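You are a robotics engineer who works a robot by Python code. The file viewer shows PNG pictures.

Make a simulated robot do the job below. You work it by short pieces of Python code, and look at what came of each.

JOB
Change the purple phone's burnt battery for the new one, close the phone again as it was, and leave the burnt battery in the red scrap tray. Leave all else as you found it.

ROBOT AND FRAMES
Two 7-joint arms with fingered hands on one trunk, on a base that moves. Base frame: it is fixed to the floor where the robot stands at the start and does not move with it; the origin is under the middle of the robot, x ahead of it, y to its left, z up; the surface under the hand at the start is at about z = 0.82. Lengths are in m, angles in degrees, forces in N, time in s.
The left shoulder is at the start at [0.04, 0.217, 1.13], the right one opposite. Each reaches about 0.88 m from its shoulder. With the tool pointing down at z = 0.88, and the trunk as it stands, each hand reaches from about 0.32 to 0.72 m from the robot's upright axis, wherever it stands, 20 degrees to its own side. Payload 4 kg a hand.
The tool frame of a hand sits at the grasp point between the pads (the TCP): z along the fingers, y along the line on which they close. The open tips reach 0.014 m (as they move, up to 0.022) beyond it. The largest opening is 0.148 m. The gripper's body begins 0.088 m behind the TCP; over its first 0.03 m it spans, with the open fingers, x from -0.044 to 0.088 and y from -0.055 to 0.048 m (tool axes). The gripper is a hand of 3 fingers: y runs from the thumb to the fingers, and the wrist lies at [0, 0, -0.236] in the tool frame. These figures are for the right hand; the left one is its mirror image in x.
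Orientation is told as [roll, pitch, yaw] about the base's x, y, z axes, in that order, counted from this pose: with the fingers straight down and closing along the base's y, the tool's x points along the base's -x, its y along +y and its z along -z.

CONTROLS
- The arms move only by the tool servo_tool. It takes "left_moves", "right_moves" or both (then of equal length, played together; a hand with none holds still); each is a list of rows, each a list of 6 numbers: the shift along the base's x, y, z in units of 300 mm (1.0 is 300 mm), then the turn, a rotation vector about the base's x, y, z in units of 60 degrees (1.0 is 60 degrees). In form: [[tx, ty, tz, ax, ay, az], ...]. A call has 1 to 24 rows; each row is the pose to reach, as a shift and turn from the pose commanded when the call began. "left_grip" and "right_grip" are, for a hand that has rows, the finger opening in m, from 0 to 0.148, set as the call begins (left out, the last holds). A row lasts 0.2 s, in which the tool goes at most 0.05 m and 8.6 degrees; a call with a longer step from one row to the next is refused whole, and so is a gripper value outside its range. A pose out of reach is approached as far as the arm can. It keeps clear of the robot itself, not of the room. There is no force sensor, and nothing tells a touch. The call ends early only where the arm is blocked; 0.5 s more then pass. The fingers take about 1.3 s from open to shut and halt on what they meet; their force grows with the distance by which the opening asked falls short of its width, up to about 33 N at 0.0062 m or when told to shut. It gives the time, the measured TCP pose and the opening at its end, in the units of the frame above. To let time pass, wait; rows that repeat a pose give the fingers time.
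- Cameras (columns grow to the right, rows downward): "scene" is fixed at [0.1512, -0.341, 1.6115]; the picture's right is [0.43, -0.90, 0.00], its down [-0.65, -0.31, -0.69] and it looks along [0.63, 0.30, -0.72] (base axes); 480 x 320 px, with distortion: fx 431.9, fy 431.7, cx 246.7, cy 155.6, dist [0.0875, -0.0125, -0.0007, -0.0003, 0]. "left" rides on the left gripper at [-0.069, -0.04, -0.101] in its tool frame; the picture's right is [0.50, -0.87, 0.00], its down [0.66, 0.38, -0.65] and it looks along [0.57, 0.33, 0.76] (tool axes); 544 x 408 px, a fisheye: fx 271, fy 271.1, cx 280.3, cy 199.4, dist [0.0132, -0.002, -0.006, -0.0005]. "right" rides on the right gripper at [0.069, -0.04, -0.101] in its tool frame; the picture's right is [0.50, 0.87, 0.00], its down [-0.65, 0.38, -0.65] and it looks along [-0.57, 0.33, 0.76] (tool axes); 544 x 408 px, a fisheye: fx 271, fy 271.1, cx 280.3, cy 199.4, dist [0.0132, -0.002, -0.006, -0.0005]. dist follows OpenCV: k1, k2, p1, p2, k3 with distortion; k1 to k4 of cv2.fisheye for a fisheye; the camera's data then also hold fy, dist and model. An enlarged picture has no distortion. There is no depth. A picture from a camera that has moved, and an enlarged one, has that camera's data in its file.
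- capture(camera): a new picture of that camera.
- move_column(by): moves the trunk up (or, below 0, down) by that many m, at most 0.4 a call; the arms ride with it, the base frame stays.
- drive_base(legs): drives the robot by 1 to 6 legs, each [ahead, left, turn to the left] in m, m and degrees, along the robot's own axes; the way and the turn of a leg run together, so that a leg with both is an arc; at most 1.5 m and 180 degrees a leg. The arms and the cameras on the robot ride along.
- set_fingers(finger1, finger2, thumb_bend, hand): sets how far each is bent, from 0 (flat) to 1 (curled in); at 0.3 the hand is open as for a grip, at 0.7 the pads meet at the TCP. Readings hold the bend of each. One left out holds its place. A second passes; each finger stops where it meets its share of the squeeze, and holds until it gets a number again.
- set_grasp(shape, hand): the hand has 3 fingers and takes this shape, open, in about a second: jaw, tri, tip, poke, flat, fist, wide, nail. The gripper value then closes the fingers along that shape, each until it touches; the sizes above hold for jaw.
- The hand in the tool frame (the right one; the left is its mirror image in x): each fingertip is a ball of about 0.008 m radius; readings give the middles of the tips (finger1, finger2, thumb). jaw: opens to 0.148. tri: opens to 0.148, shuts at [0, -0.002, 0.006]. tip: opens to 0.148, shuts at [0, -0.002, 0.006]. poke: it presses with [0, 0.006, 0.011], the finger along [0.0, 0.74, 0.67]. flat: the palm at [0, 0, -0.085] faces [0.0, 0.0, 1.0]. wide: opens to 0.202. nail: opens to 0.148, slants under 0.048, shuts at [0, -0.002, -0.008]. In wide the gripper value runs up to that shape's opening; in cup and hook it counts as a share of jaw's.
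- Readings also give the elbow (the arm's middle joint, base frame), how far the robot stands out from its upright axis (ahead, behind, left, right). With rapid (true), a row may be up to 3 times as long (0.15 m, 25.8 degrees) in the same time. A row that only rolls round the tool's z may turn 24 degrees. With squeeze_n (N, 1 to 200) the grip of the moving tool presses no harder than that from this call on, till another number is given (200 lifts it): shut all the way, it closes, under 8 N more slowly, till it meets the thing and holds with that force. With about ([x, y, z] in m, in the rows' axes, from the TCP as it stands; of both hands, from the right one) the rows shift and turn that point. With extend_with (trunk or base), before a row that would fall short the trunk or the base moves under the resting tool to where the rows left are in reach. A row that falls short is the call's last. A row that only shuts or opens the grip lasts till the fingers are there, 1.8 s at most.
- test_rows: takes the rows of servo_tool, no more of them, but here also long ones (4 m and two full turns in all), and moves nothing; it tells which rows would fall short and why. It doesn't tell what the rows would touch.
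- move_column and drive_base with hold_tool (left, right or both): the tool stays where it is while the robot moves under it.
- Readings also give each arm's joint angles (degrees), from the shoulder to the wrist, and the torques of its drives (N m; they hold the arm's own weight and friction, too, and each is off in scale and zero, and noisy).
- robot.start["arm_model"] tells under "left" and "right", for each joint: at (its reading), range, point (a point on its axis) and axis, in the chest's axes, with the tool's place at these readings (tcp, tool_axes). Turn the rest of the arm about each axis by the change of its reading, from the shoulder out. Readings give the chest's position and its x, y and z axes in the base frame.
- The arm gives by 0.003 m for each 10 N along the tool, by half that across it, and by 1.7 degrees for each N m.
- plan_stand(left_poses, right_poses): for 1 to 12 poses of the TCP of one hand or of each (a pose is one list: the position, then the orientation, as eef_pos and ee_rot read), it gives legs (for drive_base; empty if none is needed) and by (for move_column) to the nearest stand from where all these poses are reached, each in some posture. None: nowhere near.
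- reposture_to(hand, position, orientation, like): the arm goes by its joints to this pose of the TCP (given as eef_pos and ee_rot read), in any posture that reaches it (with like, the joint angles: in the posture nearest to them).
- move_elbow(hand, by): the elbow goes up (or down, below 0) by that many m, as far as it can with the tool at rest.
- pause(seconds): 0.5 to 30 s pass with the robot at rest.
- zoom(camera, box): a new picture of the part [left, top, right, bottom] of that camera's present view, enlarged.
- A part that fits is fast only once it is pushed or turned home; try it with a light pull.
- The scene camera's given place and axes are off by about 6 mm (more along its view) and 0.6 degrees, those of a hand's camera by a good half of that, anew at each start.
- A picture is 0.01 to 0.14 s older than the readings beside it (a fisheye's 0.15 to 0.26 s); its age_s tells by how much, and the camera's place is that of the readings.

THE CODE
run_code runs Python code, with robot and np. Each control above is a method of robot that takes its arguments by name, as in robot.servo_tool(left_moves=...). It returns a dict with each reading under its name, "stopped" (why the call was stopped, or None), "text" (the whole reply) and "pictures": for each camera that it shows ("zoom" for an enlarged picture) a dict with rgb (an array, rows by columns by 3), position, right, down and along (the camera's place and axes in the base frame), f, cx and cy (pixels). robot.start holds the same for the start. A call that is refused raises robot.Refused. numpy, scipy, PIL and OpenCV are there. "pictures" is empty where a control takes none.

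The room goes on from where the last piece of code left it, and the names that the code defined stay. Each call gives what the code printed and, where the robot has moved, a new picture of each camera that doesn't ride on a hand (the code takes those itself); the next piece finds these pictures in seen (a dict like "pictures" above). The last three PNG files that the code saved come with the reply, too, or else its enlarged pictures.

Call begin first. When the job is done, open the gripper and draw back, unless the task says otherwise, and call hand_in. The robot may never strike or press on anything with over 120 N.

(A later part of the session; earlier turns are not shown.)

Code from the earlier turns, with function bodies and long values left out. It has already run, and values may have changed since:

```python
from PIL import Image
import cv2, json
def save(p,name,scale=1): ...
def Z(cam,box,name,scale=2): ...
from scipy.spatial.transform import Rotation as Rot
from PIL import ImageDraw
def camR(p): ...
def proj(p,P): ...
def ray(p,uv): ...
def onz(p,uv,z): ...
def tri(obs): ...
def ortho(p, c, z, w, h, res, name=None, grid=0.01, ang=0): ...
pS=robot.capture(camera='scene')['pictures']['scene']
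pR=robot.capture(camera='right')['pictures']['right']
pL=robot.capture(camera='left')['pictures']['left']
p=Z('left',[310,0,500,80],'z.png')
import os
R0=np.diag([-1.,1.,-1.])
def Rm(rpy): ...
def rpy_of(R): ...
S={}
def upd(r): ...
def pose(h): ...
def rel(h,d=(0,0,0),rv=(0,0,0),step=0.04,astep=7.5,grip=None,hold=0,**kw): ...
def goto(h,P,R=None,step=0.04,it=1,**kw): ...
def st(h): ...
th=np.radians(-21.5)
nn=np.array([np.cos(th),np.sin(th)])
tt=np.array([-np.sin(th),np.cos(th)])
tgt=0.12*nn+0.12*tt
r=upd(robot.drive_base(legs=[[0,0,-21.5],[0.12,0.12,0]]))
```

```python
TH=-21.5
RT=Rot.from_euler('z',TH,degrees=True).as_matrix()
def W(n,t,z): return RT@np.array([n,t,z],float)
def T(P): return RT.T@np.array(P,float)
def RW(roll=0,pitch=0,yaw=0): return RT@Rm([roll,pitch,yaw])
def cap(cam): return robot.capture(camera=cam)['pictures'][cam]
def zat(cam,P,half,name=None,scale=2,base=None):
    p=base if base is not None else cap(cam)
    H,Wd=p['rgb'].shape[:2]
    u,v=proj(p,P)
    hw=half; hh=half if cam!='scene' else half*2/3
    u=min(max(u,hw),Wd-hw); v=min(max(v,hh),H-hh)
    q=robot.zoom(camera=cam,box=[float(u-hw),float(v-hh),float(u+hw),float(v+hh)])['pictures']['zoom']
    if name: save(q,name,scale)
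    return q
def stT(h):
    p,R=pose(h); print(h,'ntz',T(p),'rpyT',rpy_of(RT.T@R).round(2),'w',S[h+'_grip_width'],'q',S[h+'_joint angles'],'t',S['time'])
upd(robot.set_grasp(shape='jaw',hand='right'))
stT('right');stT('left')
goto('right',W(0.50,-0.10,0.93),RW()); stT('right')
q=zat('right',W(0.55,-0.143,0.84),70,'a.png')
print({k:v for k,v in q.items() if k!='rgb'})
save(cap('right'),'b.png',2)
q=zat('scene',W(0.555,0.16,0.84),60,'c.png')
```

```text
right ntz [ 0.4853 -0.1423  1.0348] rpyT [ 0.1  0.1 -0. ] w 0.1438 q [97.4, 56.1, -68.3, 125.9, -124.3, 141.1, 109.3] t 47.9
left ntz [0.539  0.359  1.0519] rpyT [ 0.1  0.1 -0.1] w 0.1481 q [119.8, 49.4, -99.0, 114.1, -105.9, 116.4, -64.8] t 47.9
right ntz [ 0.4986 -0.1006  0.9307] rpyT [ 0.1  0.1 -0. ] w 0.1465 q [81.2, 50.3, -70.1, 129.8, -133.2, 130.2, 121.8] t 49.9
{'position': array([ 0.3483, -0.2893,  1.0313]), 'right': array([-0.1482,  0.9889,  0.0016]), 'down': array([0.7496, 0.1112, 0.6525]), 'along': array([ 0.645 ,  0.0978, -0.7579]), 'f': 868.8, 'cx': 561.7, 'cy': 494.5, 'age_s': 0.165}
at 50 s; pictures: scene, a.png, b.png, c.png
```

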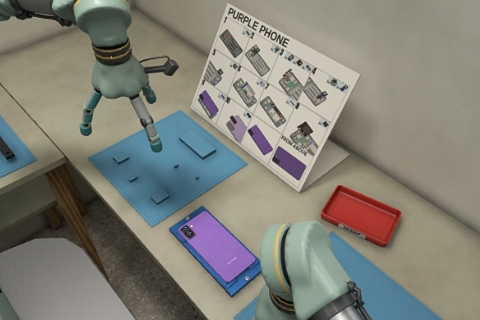

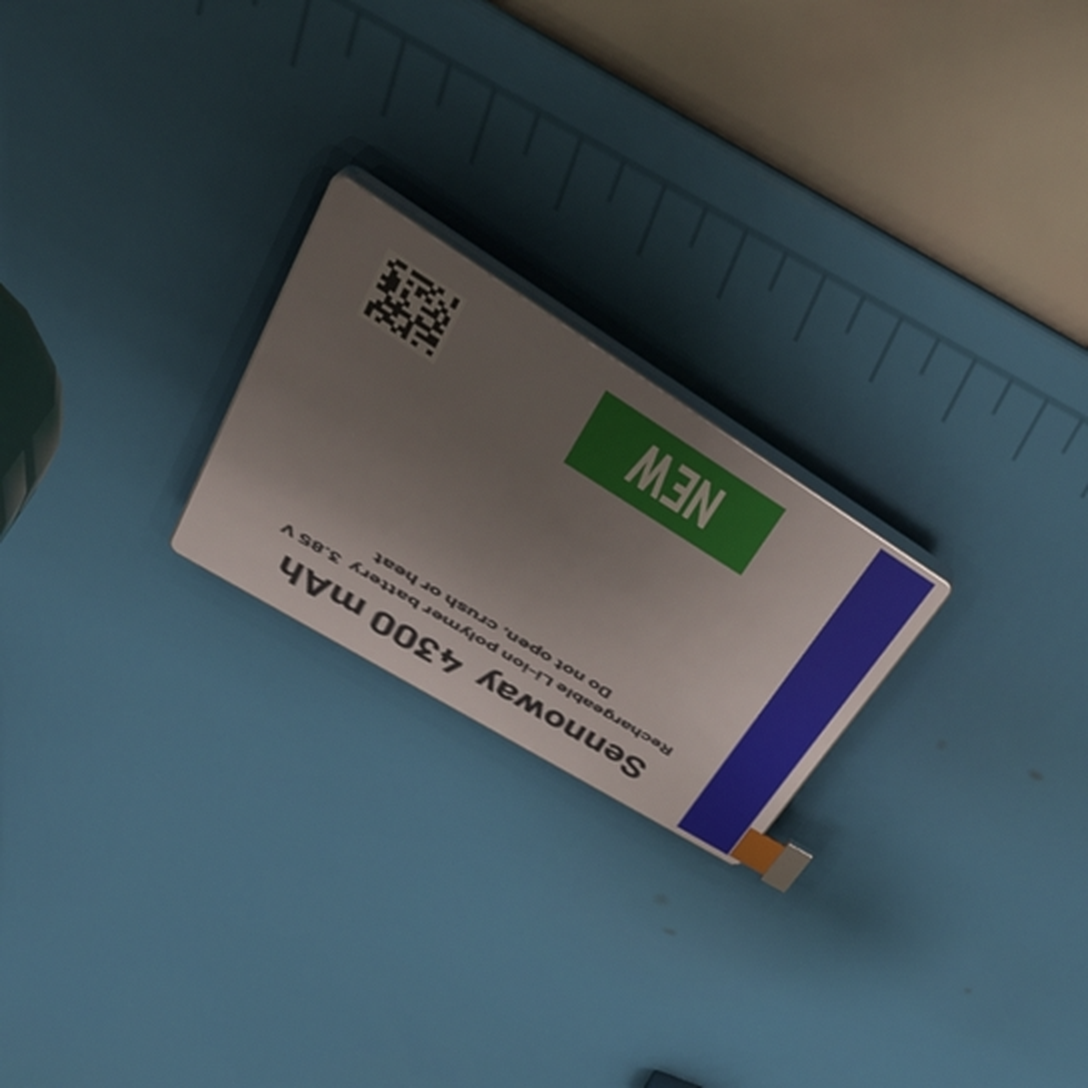

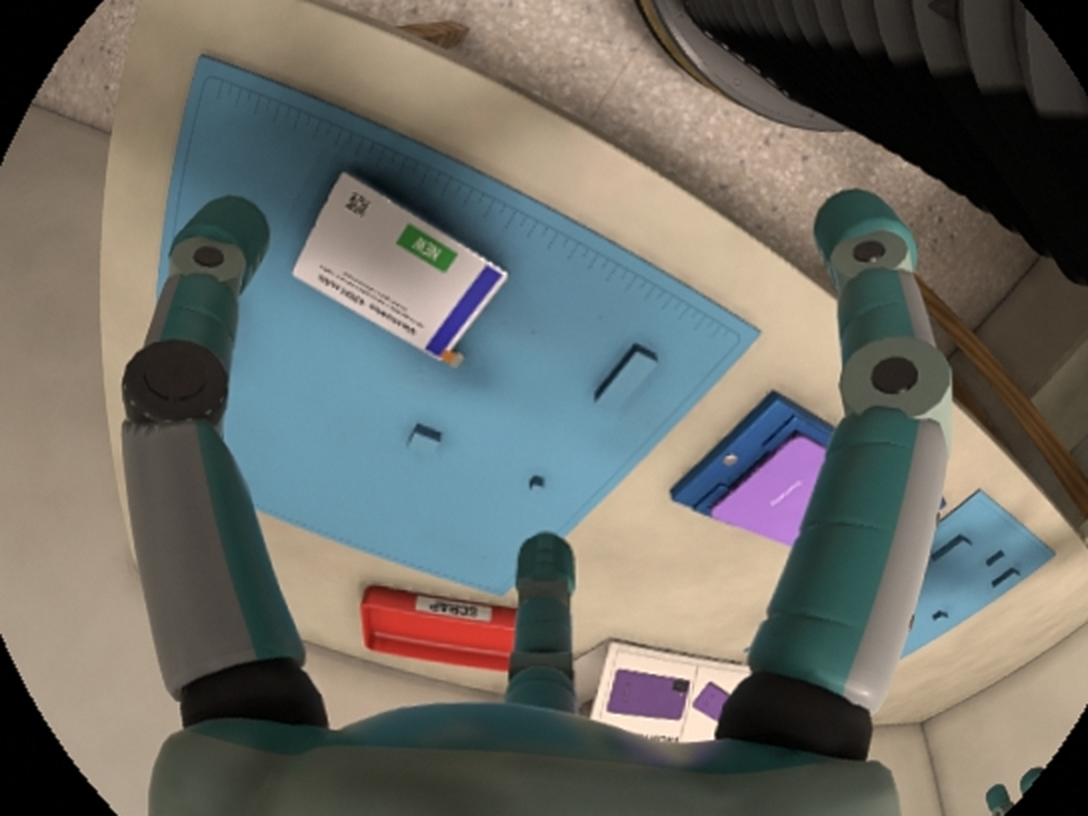

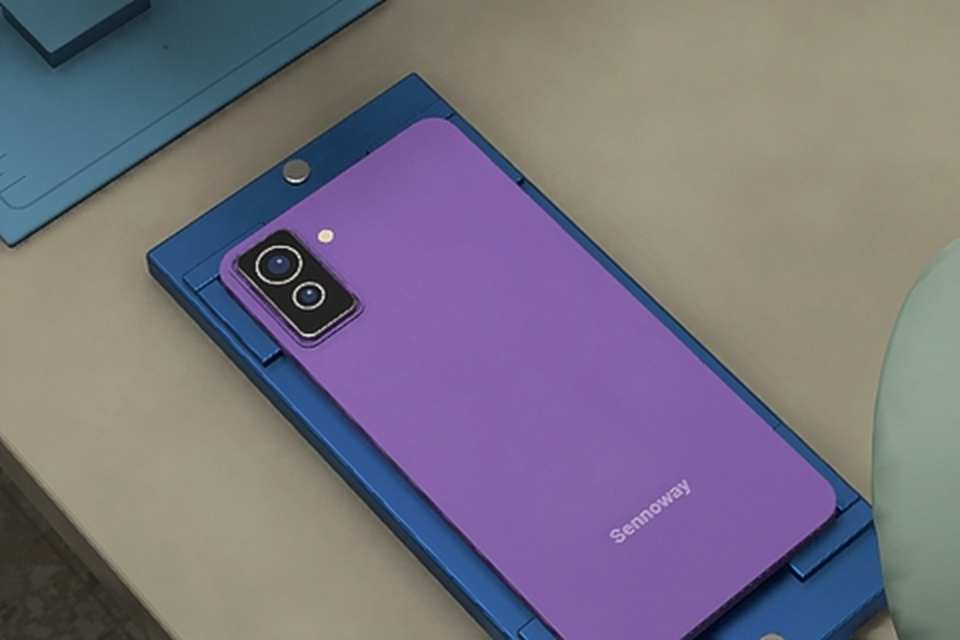

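```python
V={}
V['batt0']=q_b=zat('right',W(0.54,-0.143,0.84),70)
goto('right',W(0.43,0.02,0.90),RW(0,-30,0),it=2); stT('right')
p=cap('right'); save(p,'a.png',2); print(T(p['position']))
V['side1']=zat('right',W(0.52,0.09,0.84),45,'b.png',base=p)
V['side2']=zat('right',W(0.52,0.19,0.84),45,'c.png',base=p)
```

```text
right ntz [ 0.475  -0.0516  0.916 ] rpyT [ -0.4 -11.7  -0. ] w 0.1465 q [79.7, 42.8, -72.3, 144.4, -146.3, 132.1, 139.8] t 51.6
[ 0.3872 -0.091   1.0002]
at 52 s; pictures: scene, a.png, b.png, c.png
```

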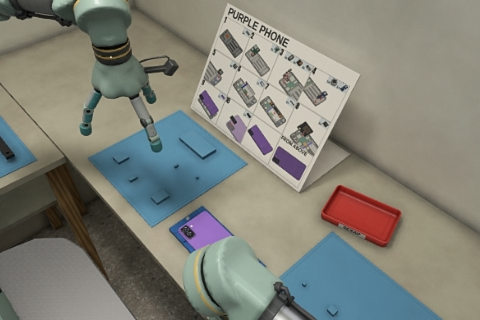

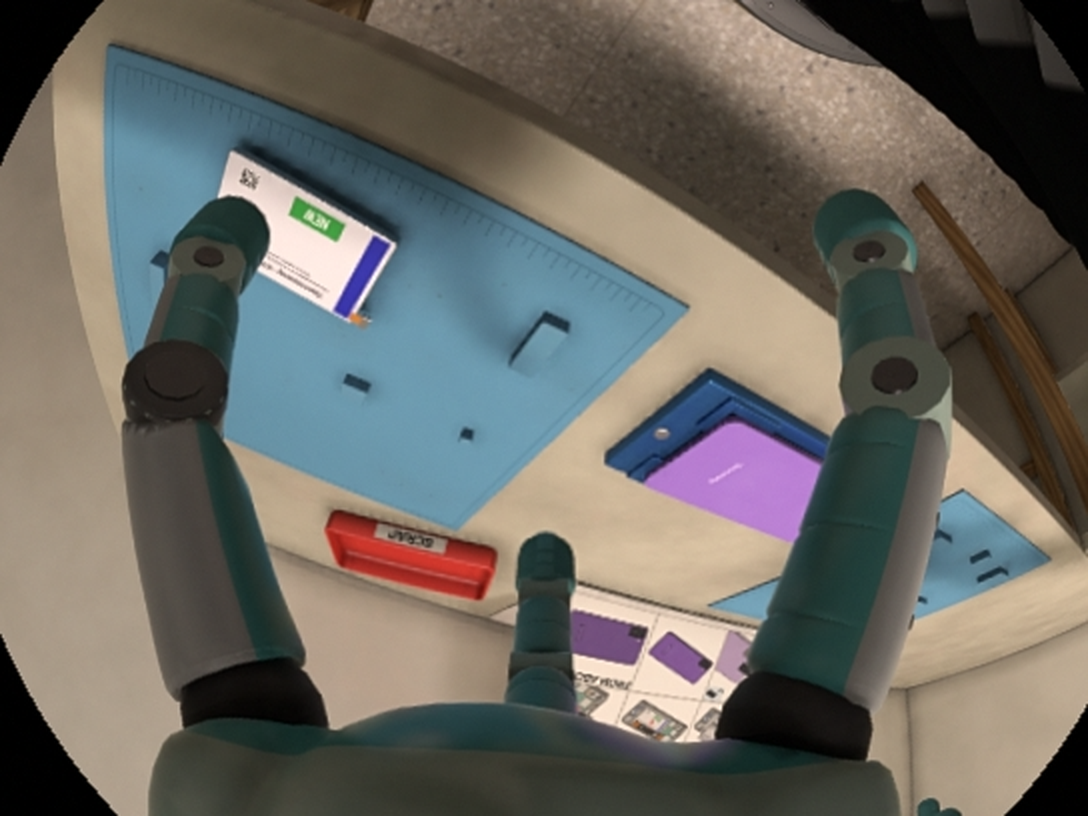

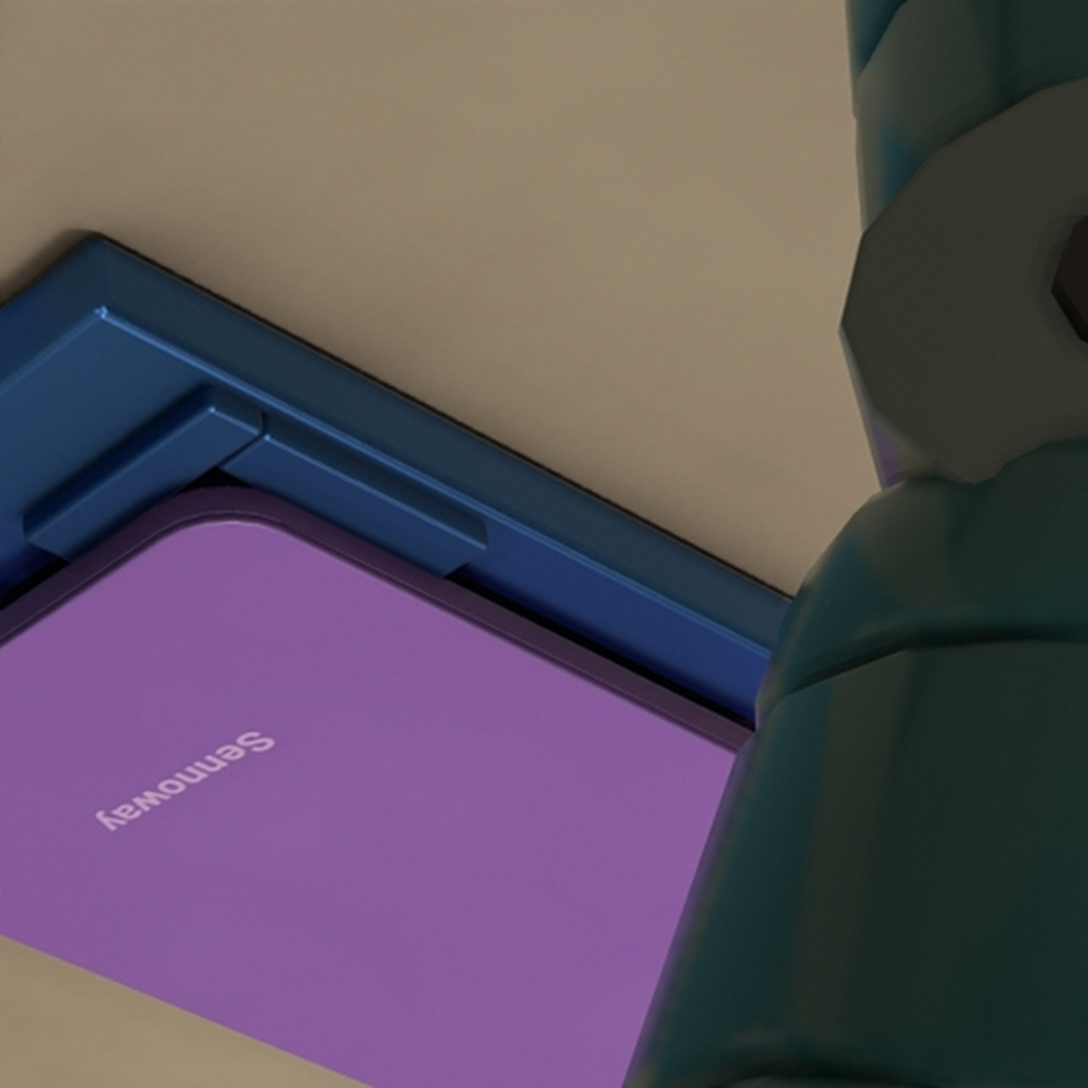

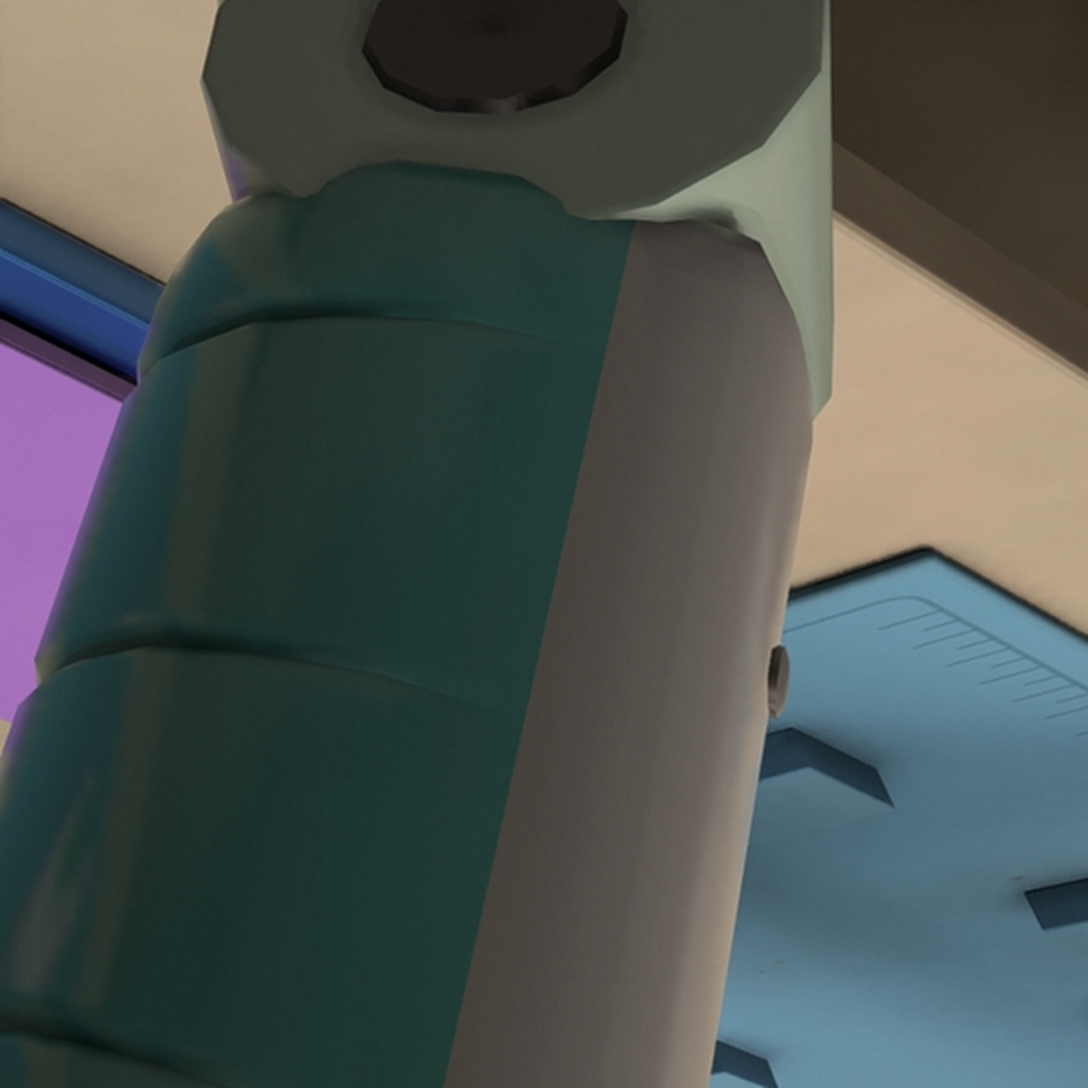

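```python
print(S['text'][:600])
def crop(p,box,name,scale=4,gamma=1.0):
    a=np.asarray(p['rgb']).astype(np.float32)/255
    a=(a**gamma*255).astype(np.uint8)
    im=Image.fromarray(a).crop(box); im=im.resize((im.width*scale,im.height*scale),Image.BICUBIC); im.save(name)
q=robot.zoom(camera='right',box=[345,190,395,235])['pictures']['zoom']; print(q['f'],q['rgb'].shape)
crop(q,(0,0,544,544),'a.png',2,0.6)
q=robot.zoom(camera='right',box=[310,205,360,250])['pictures']['zoom']
crop(q,(0,0,544,544),'b.png',2,0.6)
```

```text
time: 51.6
left_eef_pos: [0.6332, 0.1368, 1.0519]
left_ee_rot: [0.0, 0.1, -21.6]
left_grip_width: 0.1481
left_shape: jaw
left_bend: [0.3, 0.3, 0.3]
left_fingertips: [[-0.0704, 0.0412, 0.0065], [0.0711, 0.0409, 0.0057], [0.0, -0.0828, 0.0052]]
left_joint angles: [119.8, 49.4, -99.0, 114.1, -105.9, 116.4, -64.8]
left_joint torques: [13.52, -4.02, 5.05, -1.56, 0.1, -0.07, -0.03]
left_elbow: [0.5839, 0.4121, 1.2584]
right_eef_pos: [0.423, -0.2221, 0.916]
right_ee_rot: [-0.4, -11.7, -21.5]
right_grip_width: 0.1465
right_shape: jaw
right_bend: [0.3, 0.3, 0.31]
right_fingertips: [[0.0708, 0.0417, 0.0
2029.4 (544, 544, 3)
at 52 s; pictures: a.png, b.png
```

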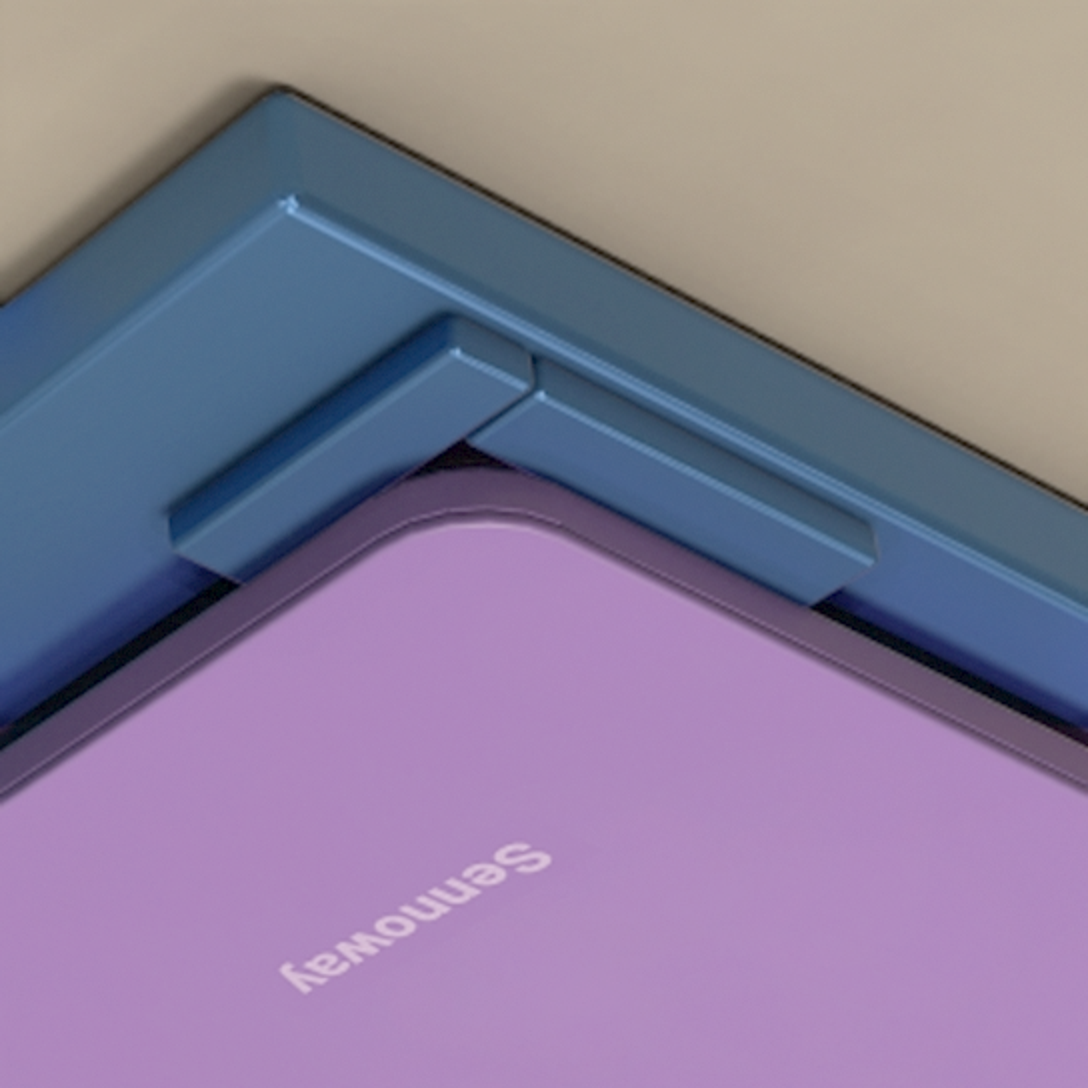

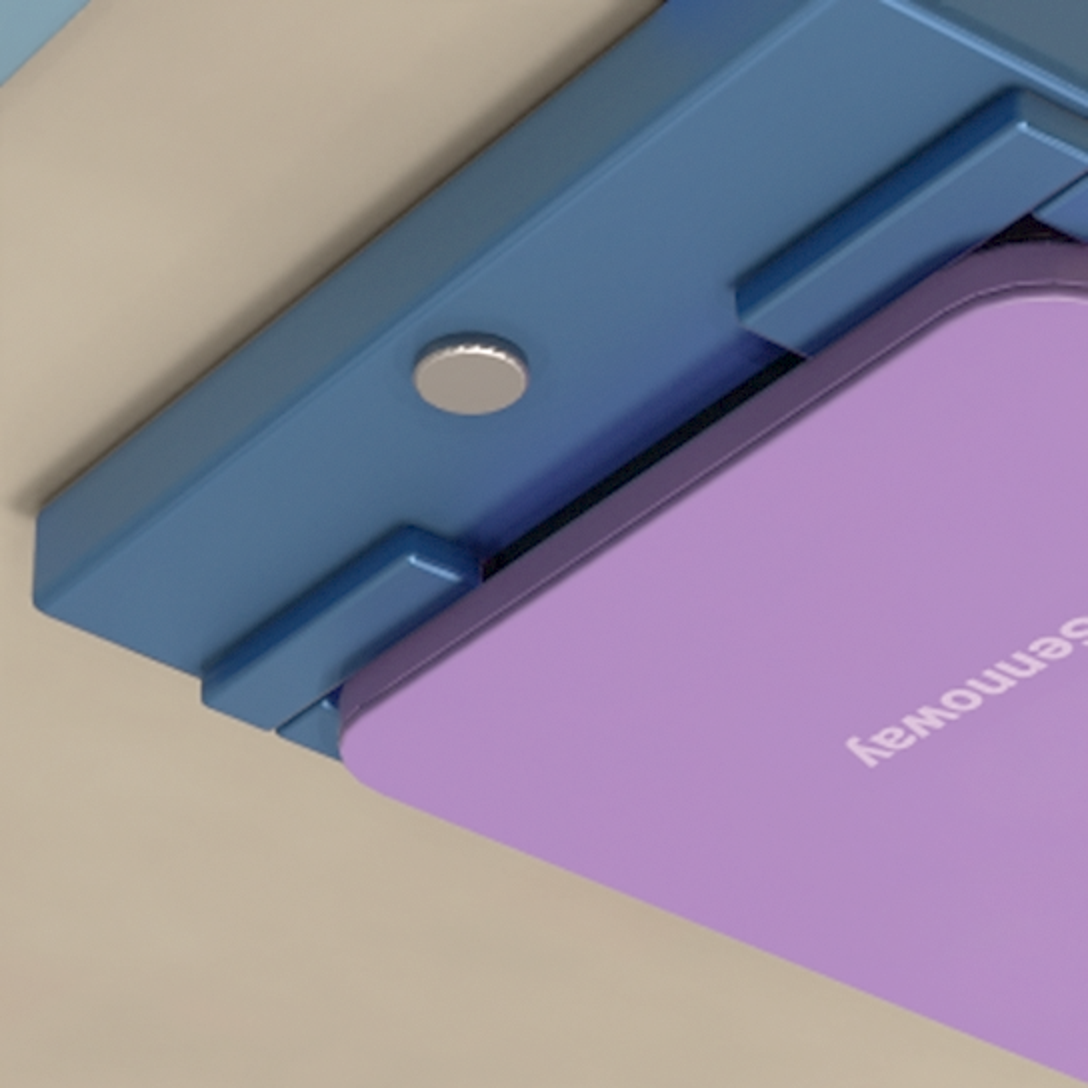

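```python
print(S['text'][600:]); print([k for k in S.keys()])
goto('right',W(0.54,-0.02,0.94),RW(0,0,0),it=2); stT('right'); print(S['text'][-500:])
PH=W(0.555,0.16,0.84)
CAL=[]
def calshot(h,P=None,half=110,name=None):
    p=cap(h); q=zat(h,PH if P is None else P,half,name,base=p)
    CAL.append(dict(h=h,q=q,full=p,pose=pose(h))); return q
goto('left',W(0.55,0.45,1.0),RW(0,0,0)); stT('left')
goto('right',W(0.56,0.12,0.93),RW(0,0,30),it=2); stT('right')
calshot('right',name='a.png')
goto('right',W(0.555,0.16,0.92),RW(0,0,90),it=2); stT('right')
calshot('right',name='b.png'); save(CAL[-1]['full'],'c.png',2)
```

```text
055], [-0.0703, 0.0412, 0.0061], [-0.0001, -0.0811, 0.0061]]
right_joint angles: [79.7, 42.8, -72.3, 144.4, -146.3, 132.1, 139.8]
right_joint torques: [14.63, 0.61, 4.63, -0.12, -0.06, 0.0, -0.03]
right_elbow: [0.2947, -0.4637, 1.0871]
right hand out of reach, approached as far as the arm can: row 1 (row 1: joint 4 at its end (1 is at the shoulder); short by 0.028 m and 6.0 degrees)
right joints allow a turn about the tool's z of: [50.0, -350.0]
trunk travel left (down, up): [-0.3, 0.206]
robot x, y, heading: [0.1569, 0.0673, -21.3]
stands out: [0.513, 0.276, 0.543, 0.515]
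chest position: [0.1613, 0.067, 1.1291]
chest axes: [[0.9302, -0.3671, -0.004], [0.3671, 0.9302, -0.0002], [0.0038, -0.0013, 1.0]]
['stopped', 'text', 'time', 'left_eef_pos', 'left_ee_rot', 'left_grip_width', 'left_shape', 'left_bend', 'left_fingertips', 'left_joint angles', 'left_joint torques', 'left_elbow', 'right_eef_pos', 'right_ee_rot', 'right_grip_width', 'right_shape', 'right_bend', 'right_fingertips', 'right_joint angles', 'right_joint torques', 'right_elbow', "right joints allow a turn about the tool's z of", 'trunk travel left (down, up)', 'robot x, y, heading', 'stands out', 'chest position', 'chest axes', "left joints allow a turn about the tool's z of", 'right hand out of reach, approached as far as the arm can']
right ntz [ 0.5427 -0.0187  0.9401] rpyT [ 0.2  0.  -0. ] w 0.1465 q [84.4, 35.2, -72.7, 118.8, -135.5, 131.5, 125.1] t 53.1
]
right_joint angles: [84.4, 35.2, -72.7, 118.8, -135.5, 131.5, 125.1]
right_joint torques: [17.72, 0.77, 6.3, 0.05, 0.21, 0.11, -0.12]
right_elbow: [0.3385, -0.437, 1.1092]
right joints allow a turn about the tool's z of: [70.0, -310.0]
trunk travel left (down, up): [-0.3, 0.206]
robot x, y, heading: [0.1569, 0.0673, -21.3]
stands out: [0.513, 0.276, 0.544, 0.474]
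chest position: [0.1601, 0.0676, 1.1284]
chest axes: [[0.9302, -0.3671, -0.0043], [0.3671, 0.9302, -0.0004], [0.0042, -0.0012, 1.0]]
left ntz [0.551  0.4497 0.9997] rpyT [ 0.   0.1 -0.1] w 0.1481 q [117.4, 60.8, -105.8, 111.9, -112.3, 113.6, -77.8] t 55.1
right ntz [0.5605 0.1197 0.9302] rpyT [-0.2 -0.1 29.9] w 0.1465 q [87.8, 13.9, -79.9, 103.8, -133.6, 124.0, 106.4] t 57.8
right ntz [0.5541 0.1609 0.9187] rpyT [ 0.2 -0.1 90.3] w 0.1465 q [90.9, 8.4, -87.2, 99.6, -125.7, 113.0, 54.0] t 60.8
at 61 s; pictures: scene, a.png, b.png, c.png
```

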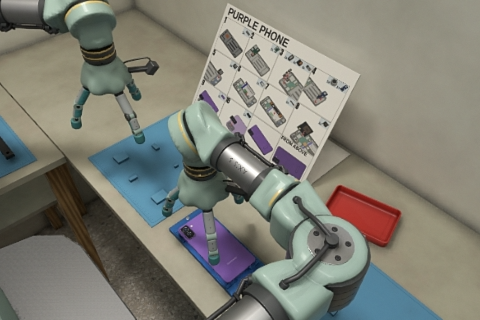

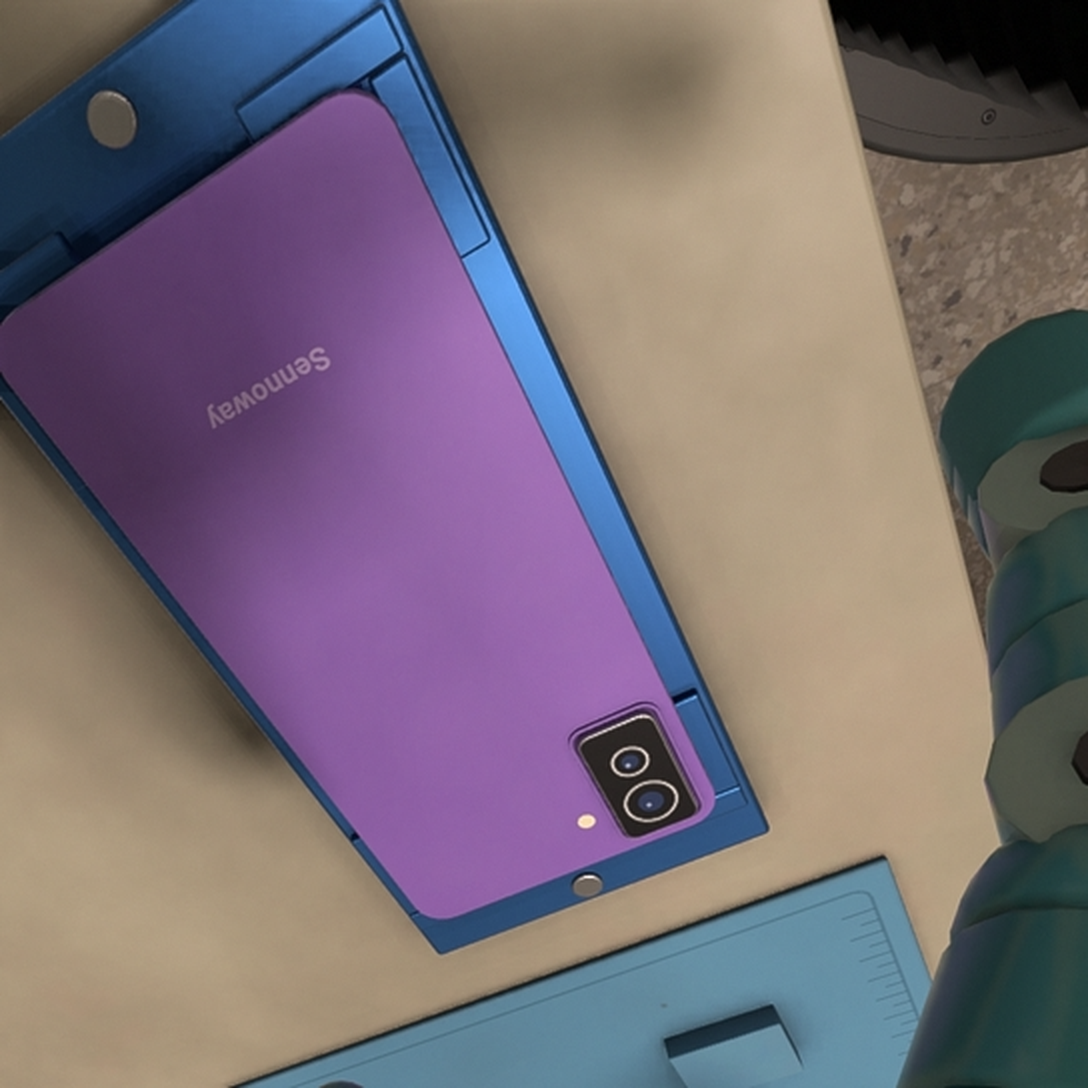

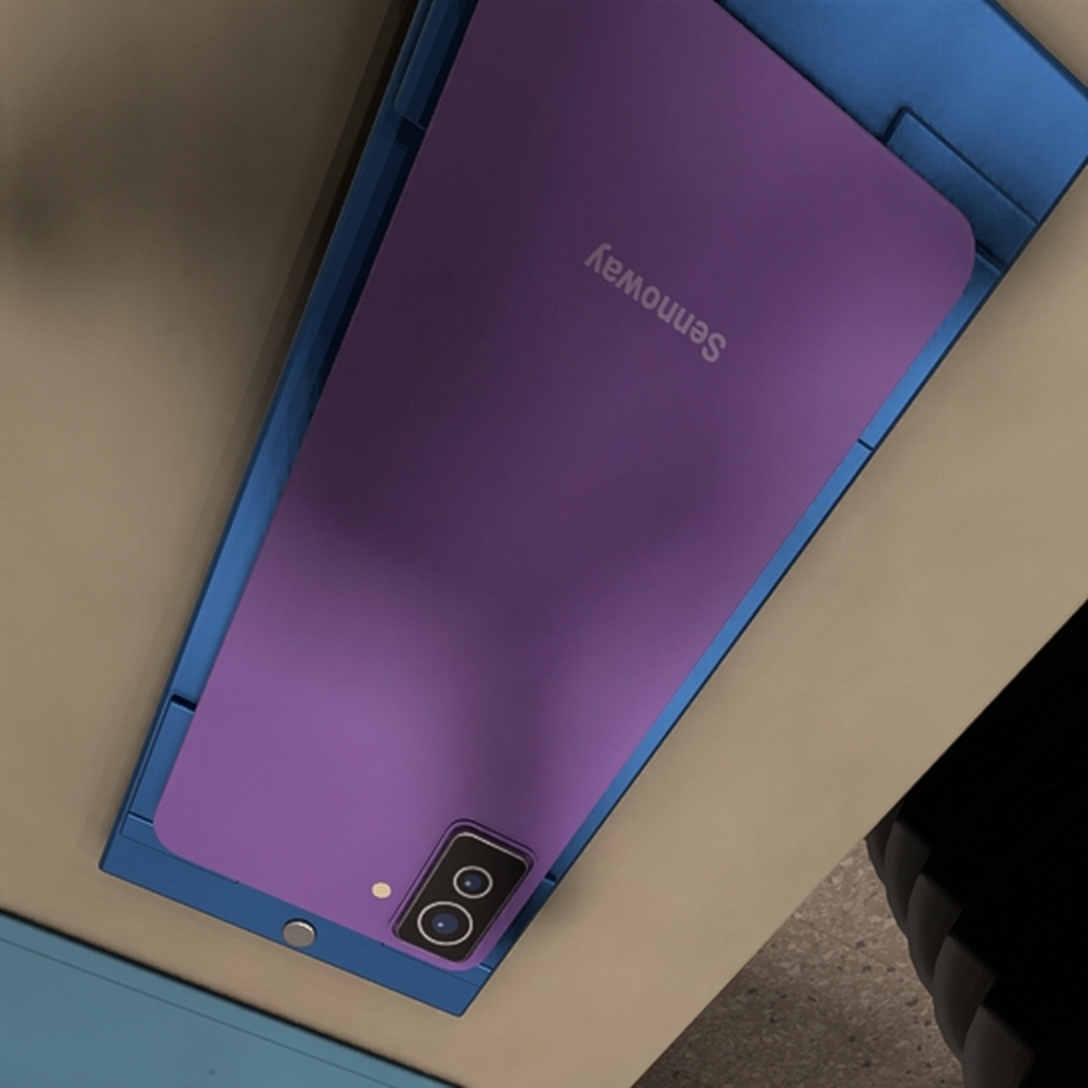

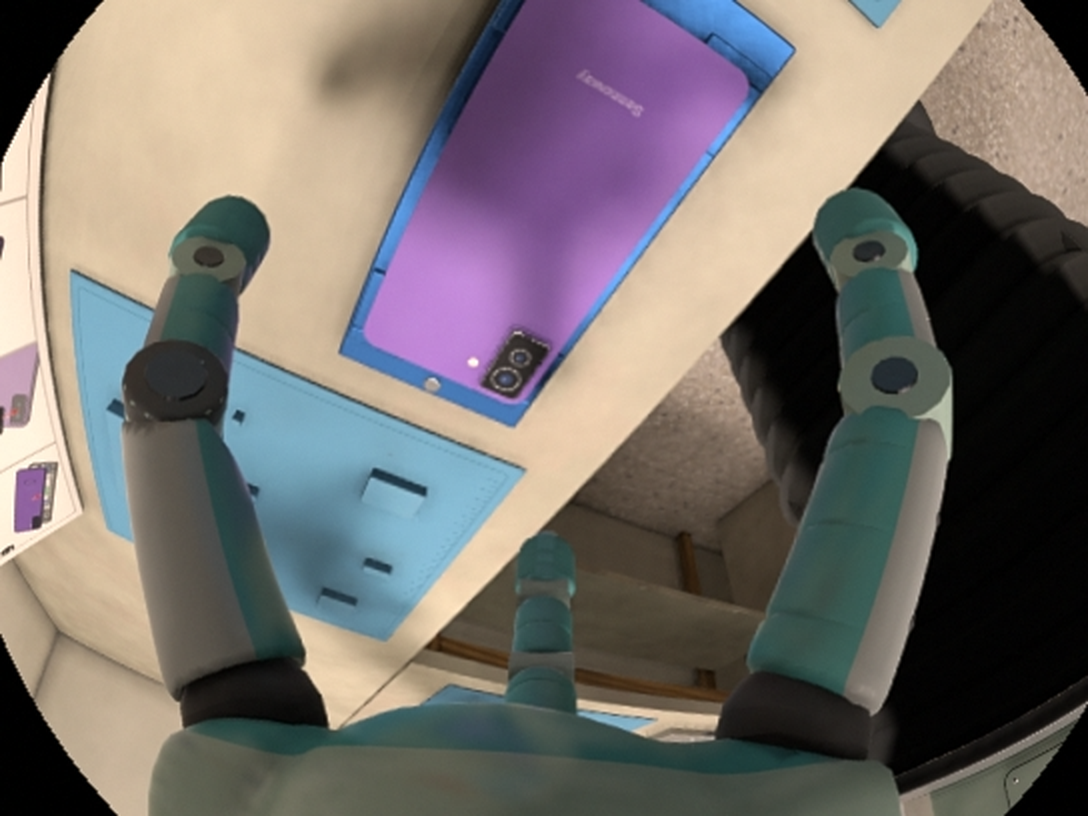

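```python
BASEKEYS=set(k for k in S.keys() if 'reach' not in k)
def upd(r):
    for k,v in r.items():
        if k not in('pictures',): S[k]=v
        if k not in BASEKEYS and k!='pictures': print('NOTE:',k,v); r['short']=True; break
    for k,v in r.items():
        if k not in('pictures',): S[k]=v
    if r.get('stopped'): print('STOPPED:',r['stopped'])
    return r
def look(h,target,yaw,z,back=0.0,roll=0,pitch=0):
    # put the hand so that the target lies at 22 deg from the vertical, between the fingers
    R=RW(roll,pitch,yaw); sx=1 if h=='right' else -1
    c=np.array([sx*0.069,-0.04,-0.101]); d=np.array([-sx*0.866,0.5,0])*np.sin(np.radians(22+back))+np.array([0,0,np.cos(np.radians(22+back))])
    dw=R@d; camz=z+(R@c)[2]; s=(target[2]-camz)/dw[2]
    cam=target-dw*s
    return cam-R@c,R
for yaw,z,ro,pi in [(135,0.94,0,0),(180,0.95,0,0),(215,0.92,0,0),(90,0.97,0,0),(60,0.93,-15,0),(0,0.95,0,0),(-35,0.93,0,0)]:
    P,R=look('right',PH,yaw,z,roll=ro,pitch=pi)
    goto('right',P,R); robot.pause(seconds=0.5); upd(robot.pause(seconds=0.5)); stT('right')
    calshot('right',half=125)
def montage(ims,name,cols=3):
    h=max(i.shape[0] for i in ims); w=max(i.shape[1] for i in ims); rows=(len(ims)+cols-1)//cols
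    M=np.zeros((rows*h,cols*w,3),np.uint8)
    for k,i in enumerate(ims): M[(k//cols)*h:(k//cols)*h+i.shape[0],(k%cols)*w:(k%cols)*w+i.shape[1]]=i
    Image.fromarray(M).save(name)
montage([c['q']['rgb'] for c in CAL],'a.png')
```

```text
right ntz [0.5571 0.1588 0.9415] rpyT [ -0.1   0.2 134.6] w 0.1465 q [97.6, 8.5, -91.7, 99.2, -117.1, 106.9, 11.8] t 63.6
right ntz [0.5612 0.1635 0.9502] rpyT [  0.2  -0.1 179.8] w 0.1465 q [102.1, 7.6, -95.9, 97.6, -110.3, 101.6, -32.6] t 66.6
right ntz [0.5513 0.1545 0.9195] rpyT [  -0.3   -0.1 -144.7] w 0.1465 q [100.5, 8.8, -99.4, 101.3, -110.5, 96.2, -63.5] t 69.3
right ntz [0.5619 0.149  0.9712] rpyT [ 0.1  0.1 90.2] w 0.1465 q [97.2, 10.0, -86.2, 98.5, -120.5, 115.3, 50.5] t 74.2
right ntz [0.5324 0.1723 0.9285] rpyT [-15.   -0.2  59.7] w 0.1465 q [94.9, 1.4, -90.2, 108.1, -139.0, 123.3, 93.4] t 76.9
right ntz [0.5515 0.156  0.9504] rpyT [-0.1  0.2  0.1] w 0.1465 q [85.4, 7.7, -75.7, 100.6, -140.1, 131.5, 133.9] t 80.2
right ntz [0.5575 0.1608 0.9307] rpyT [  0.    0.1 -34.7] w 0.1465 q [80.1, 6.4, -72.6, 99.1, -149.4, 137.0, 163.0] t 82.8
at 83 s; pictures: scene, a.png
```

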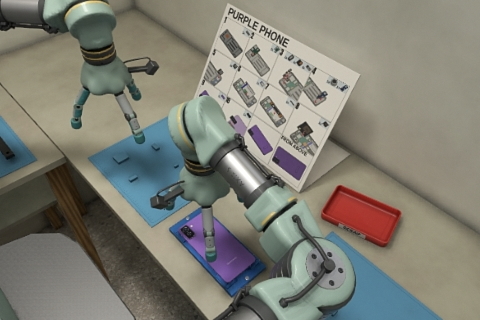

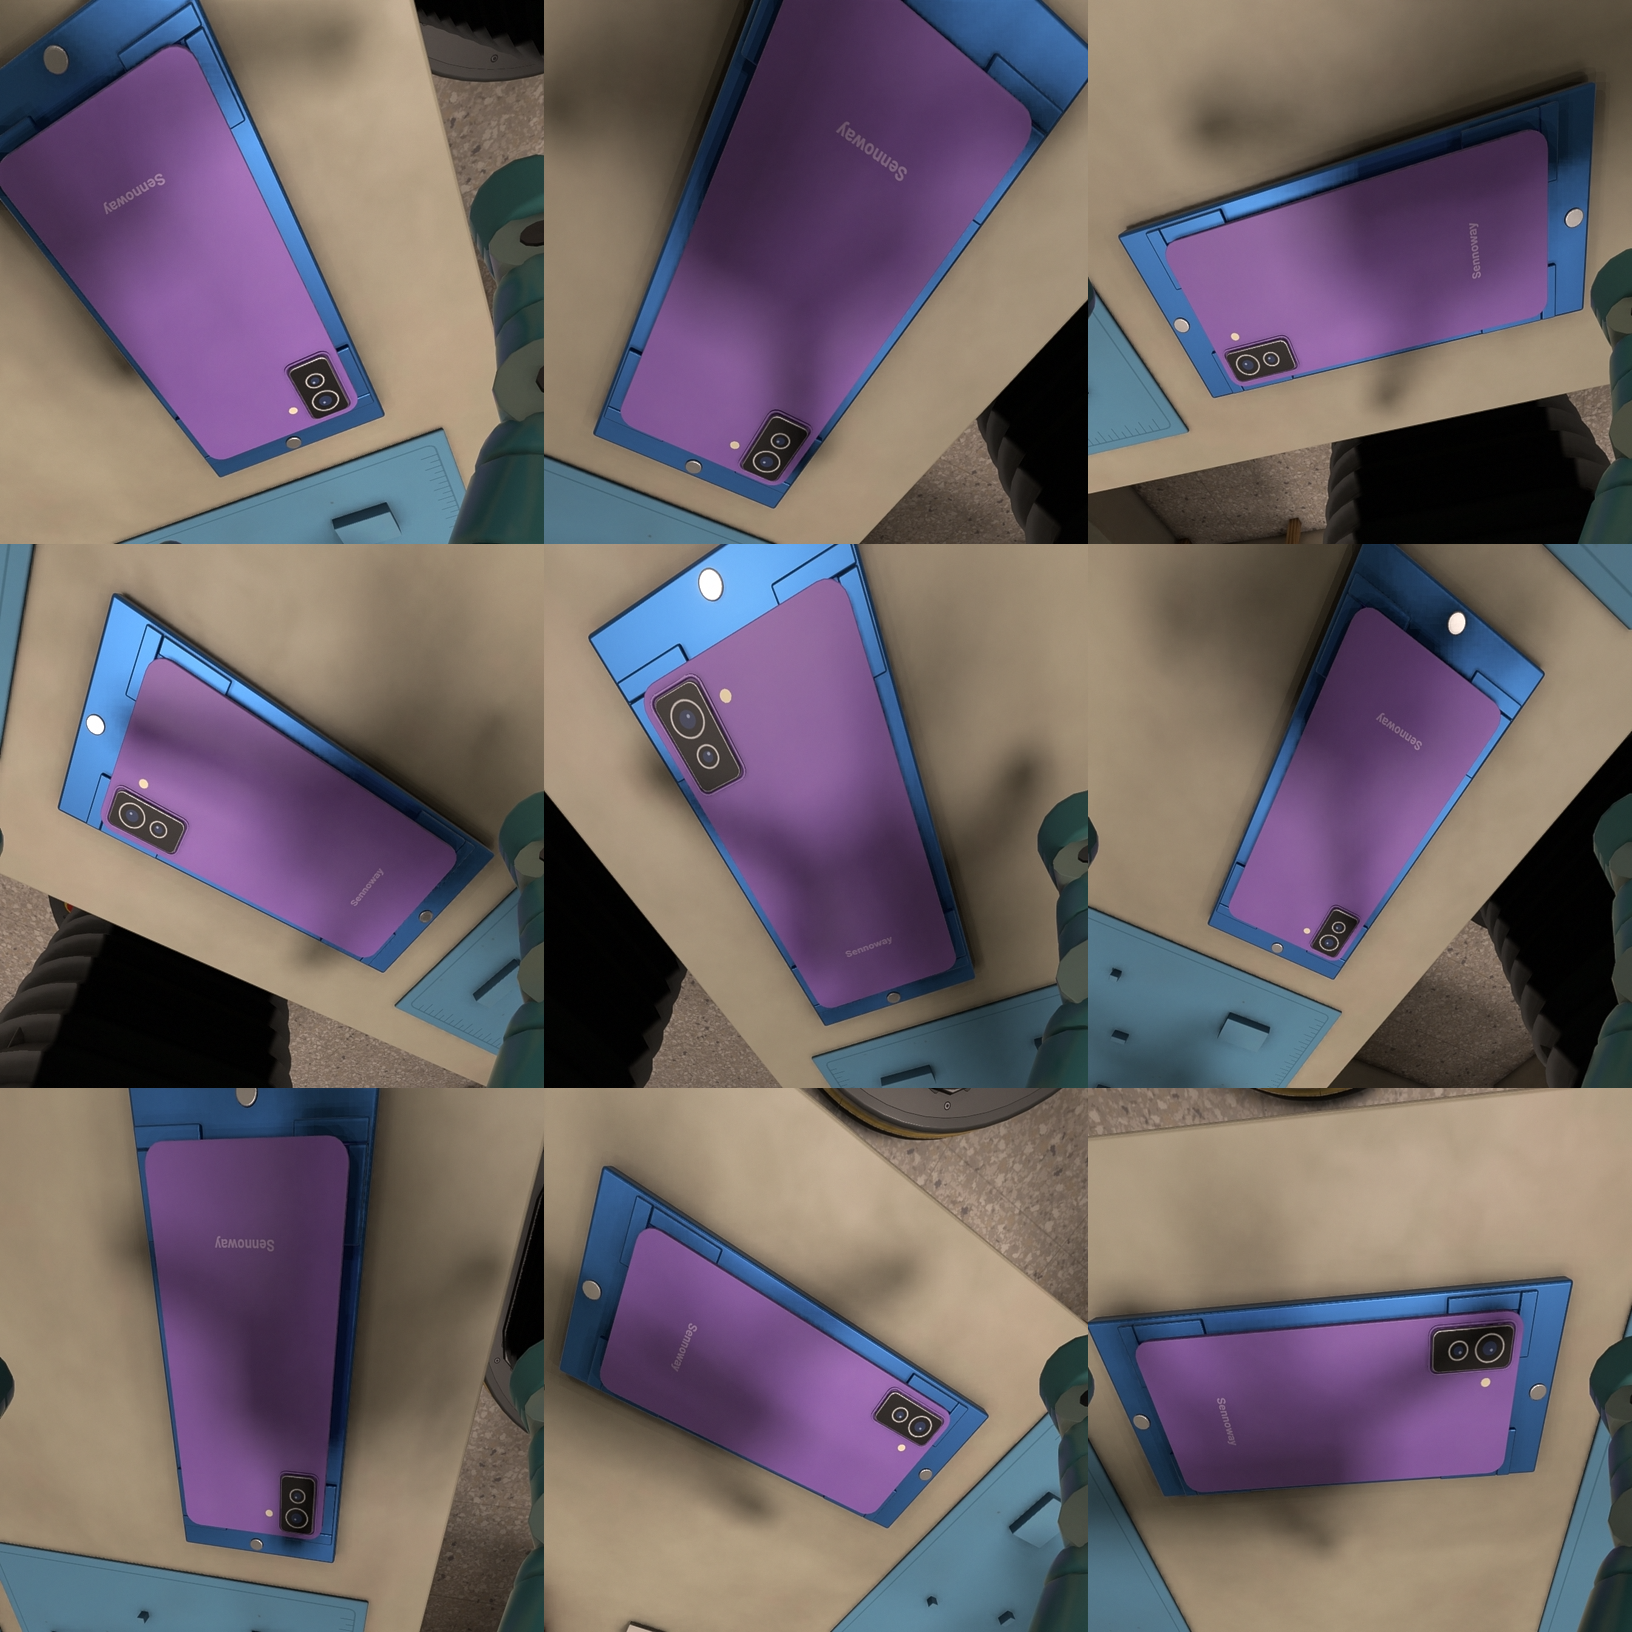

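```python
goto('right',W(0.52,-0.15,1.0),RW(0,0,30)); stT('right')
print(S["left joints allow a turn about the tool's z of"])
for yaw,z,ro,pi in [(0,0.95,0,0),(45,0.94,0,0),(90,0.95,0,0),(135,0.93,0,0),(90,0.92,0,0),(30,0.93,0,0),(-45,0.95,0,0),(-90,0.93,0,0)]:
    P,R=look('left',PH,yaw,z,roll=ro,pitch=pi)
    goto('left',P,R); upd(robot.pause(seconds=0.8)); stT('left')
    calshot('left',half=125)
montage([c['q']['rgb'] for c in CAL if c['h']=='left'],'a.png')
```

```text
right ntz [ 0.5202 -0.1506  0.9987] rpyT [ 0.3 -0.3 29.5] w 0.1465 q [95.7, 57.7, -78.2, 122.5, -123.6, 127.4, 81.6] t 85.3
[90.0, -280.0]
left ntz [0.5605 0.1581 0.9518] rpyT [ 0.1 -0.1 -0. ] w 0.1481 q [100.7, 20.1, -95.3, 107.4, -113.5, 103.3, -35.7] t 89.1
left ntz [0.5566 0.1594 0.9386] rpyT [ 0.2 -0.1 45.1] w 0.1481 q [96.0, 20.6, -91.5, 108.6, -119.2, 107.9, 8.6] t 91.8
left ntz [0.5576 0.1669 0.9499] rpyT [-0.1  0.  89.8] w 0.1481 q [93.6, 21.5, -86.0, 108.9, -123.7, 115.2, 49.3] t 94.4
left ntz [0.5562 0.157  0.9284] rpyT [  0.   -0.3 135.3] w 0.1481 q [85.5, 19.4, -80.6, 108.5, -134.2, 122.8, 91.4] t 97.2
left ntz [0.5501 0.1541 0.9218] rpyT [-0.2  0.  90.2] w 0.1481 q [89.6, 19.8, -87.3, 109.8, -126.9, 113.0, 53.1] t 100.0
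left ntz [0.5531 0.1609 0.9284] rpyT [ 0.2  0.2 30. ] w 0.1481 q [96.7, 20.5, -95.0, 109.3, -117.1, 103.2, -3.9] t 103.2
left ntz [0.5557 0.1542 0.951 ] rpyT [ -0.1   0.3 -45.2] w 0.1481 q [104.1, 18.8, -100.8, 107.6, -108.1, 96.3, -77.7] t 106.8
left ntz [0.5574 0.1617 0.9301] rpyT [ -0.1   0.1 -89.6] w 0.1481 q [105.0, 19.2, -105.8, 108.8, -106.5, 90.1, -119.9] t 109.6
at 110 s; pictures: scene, a.png
```

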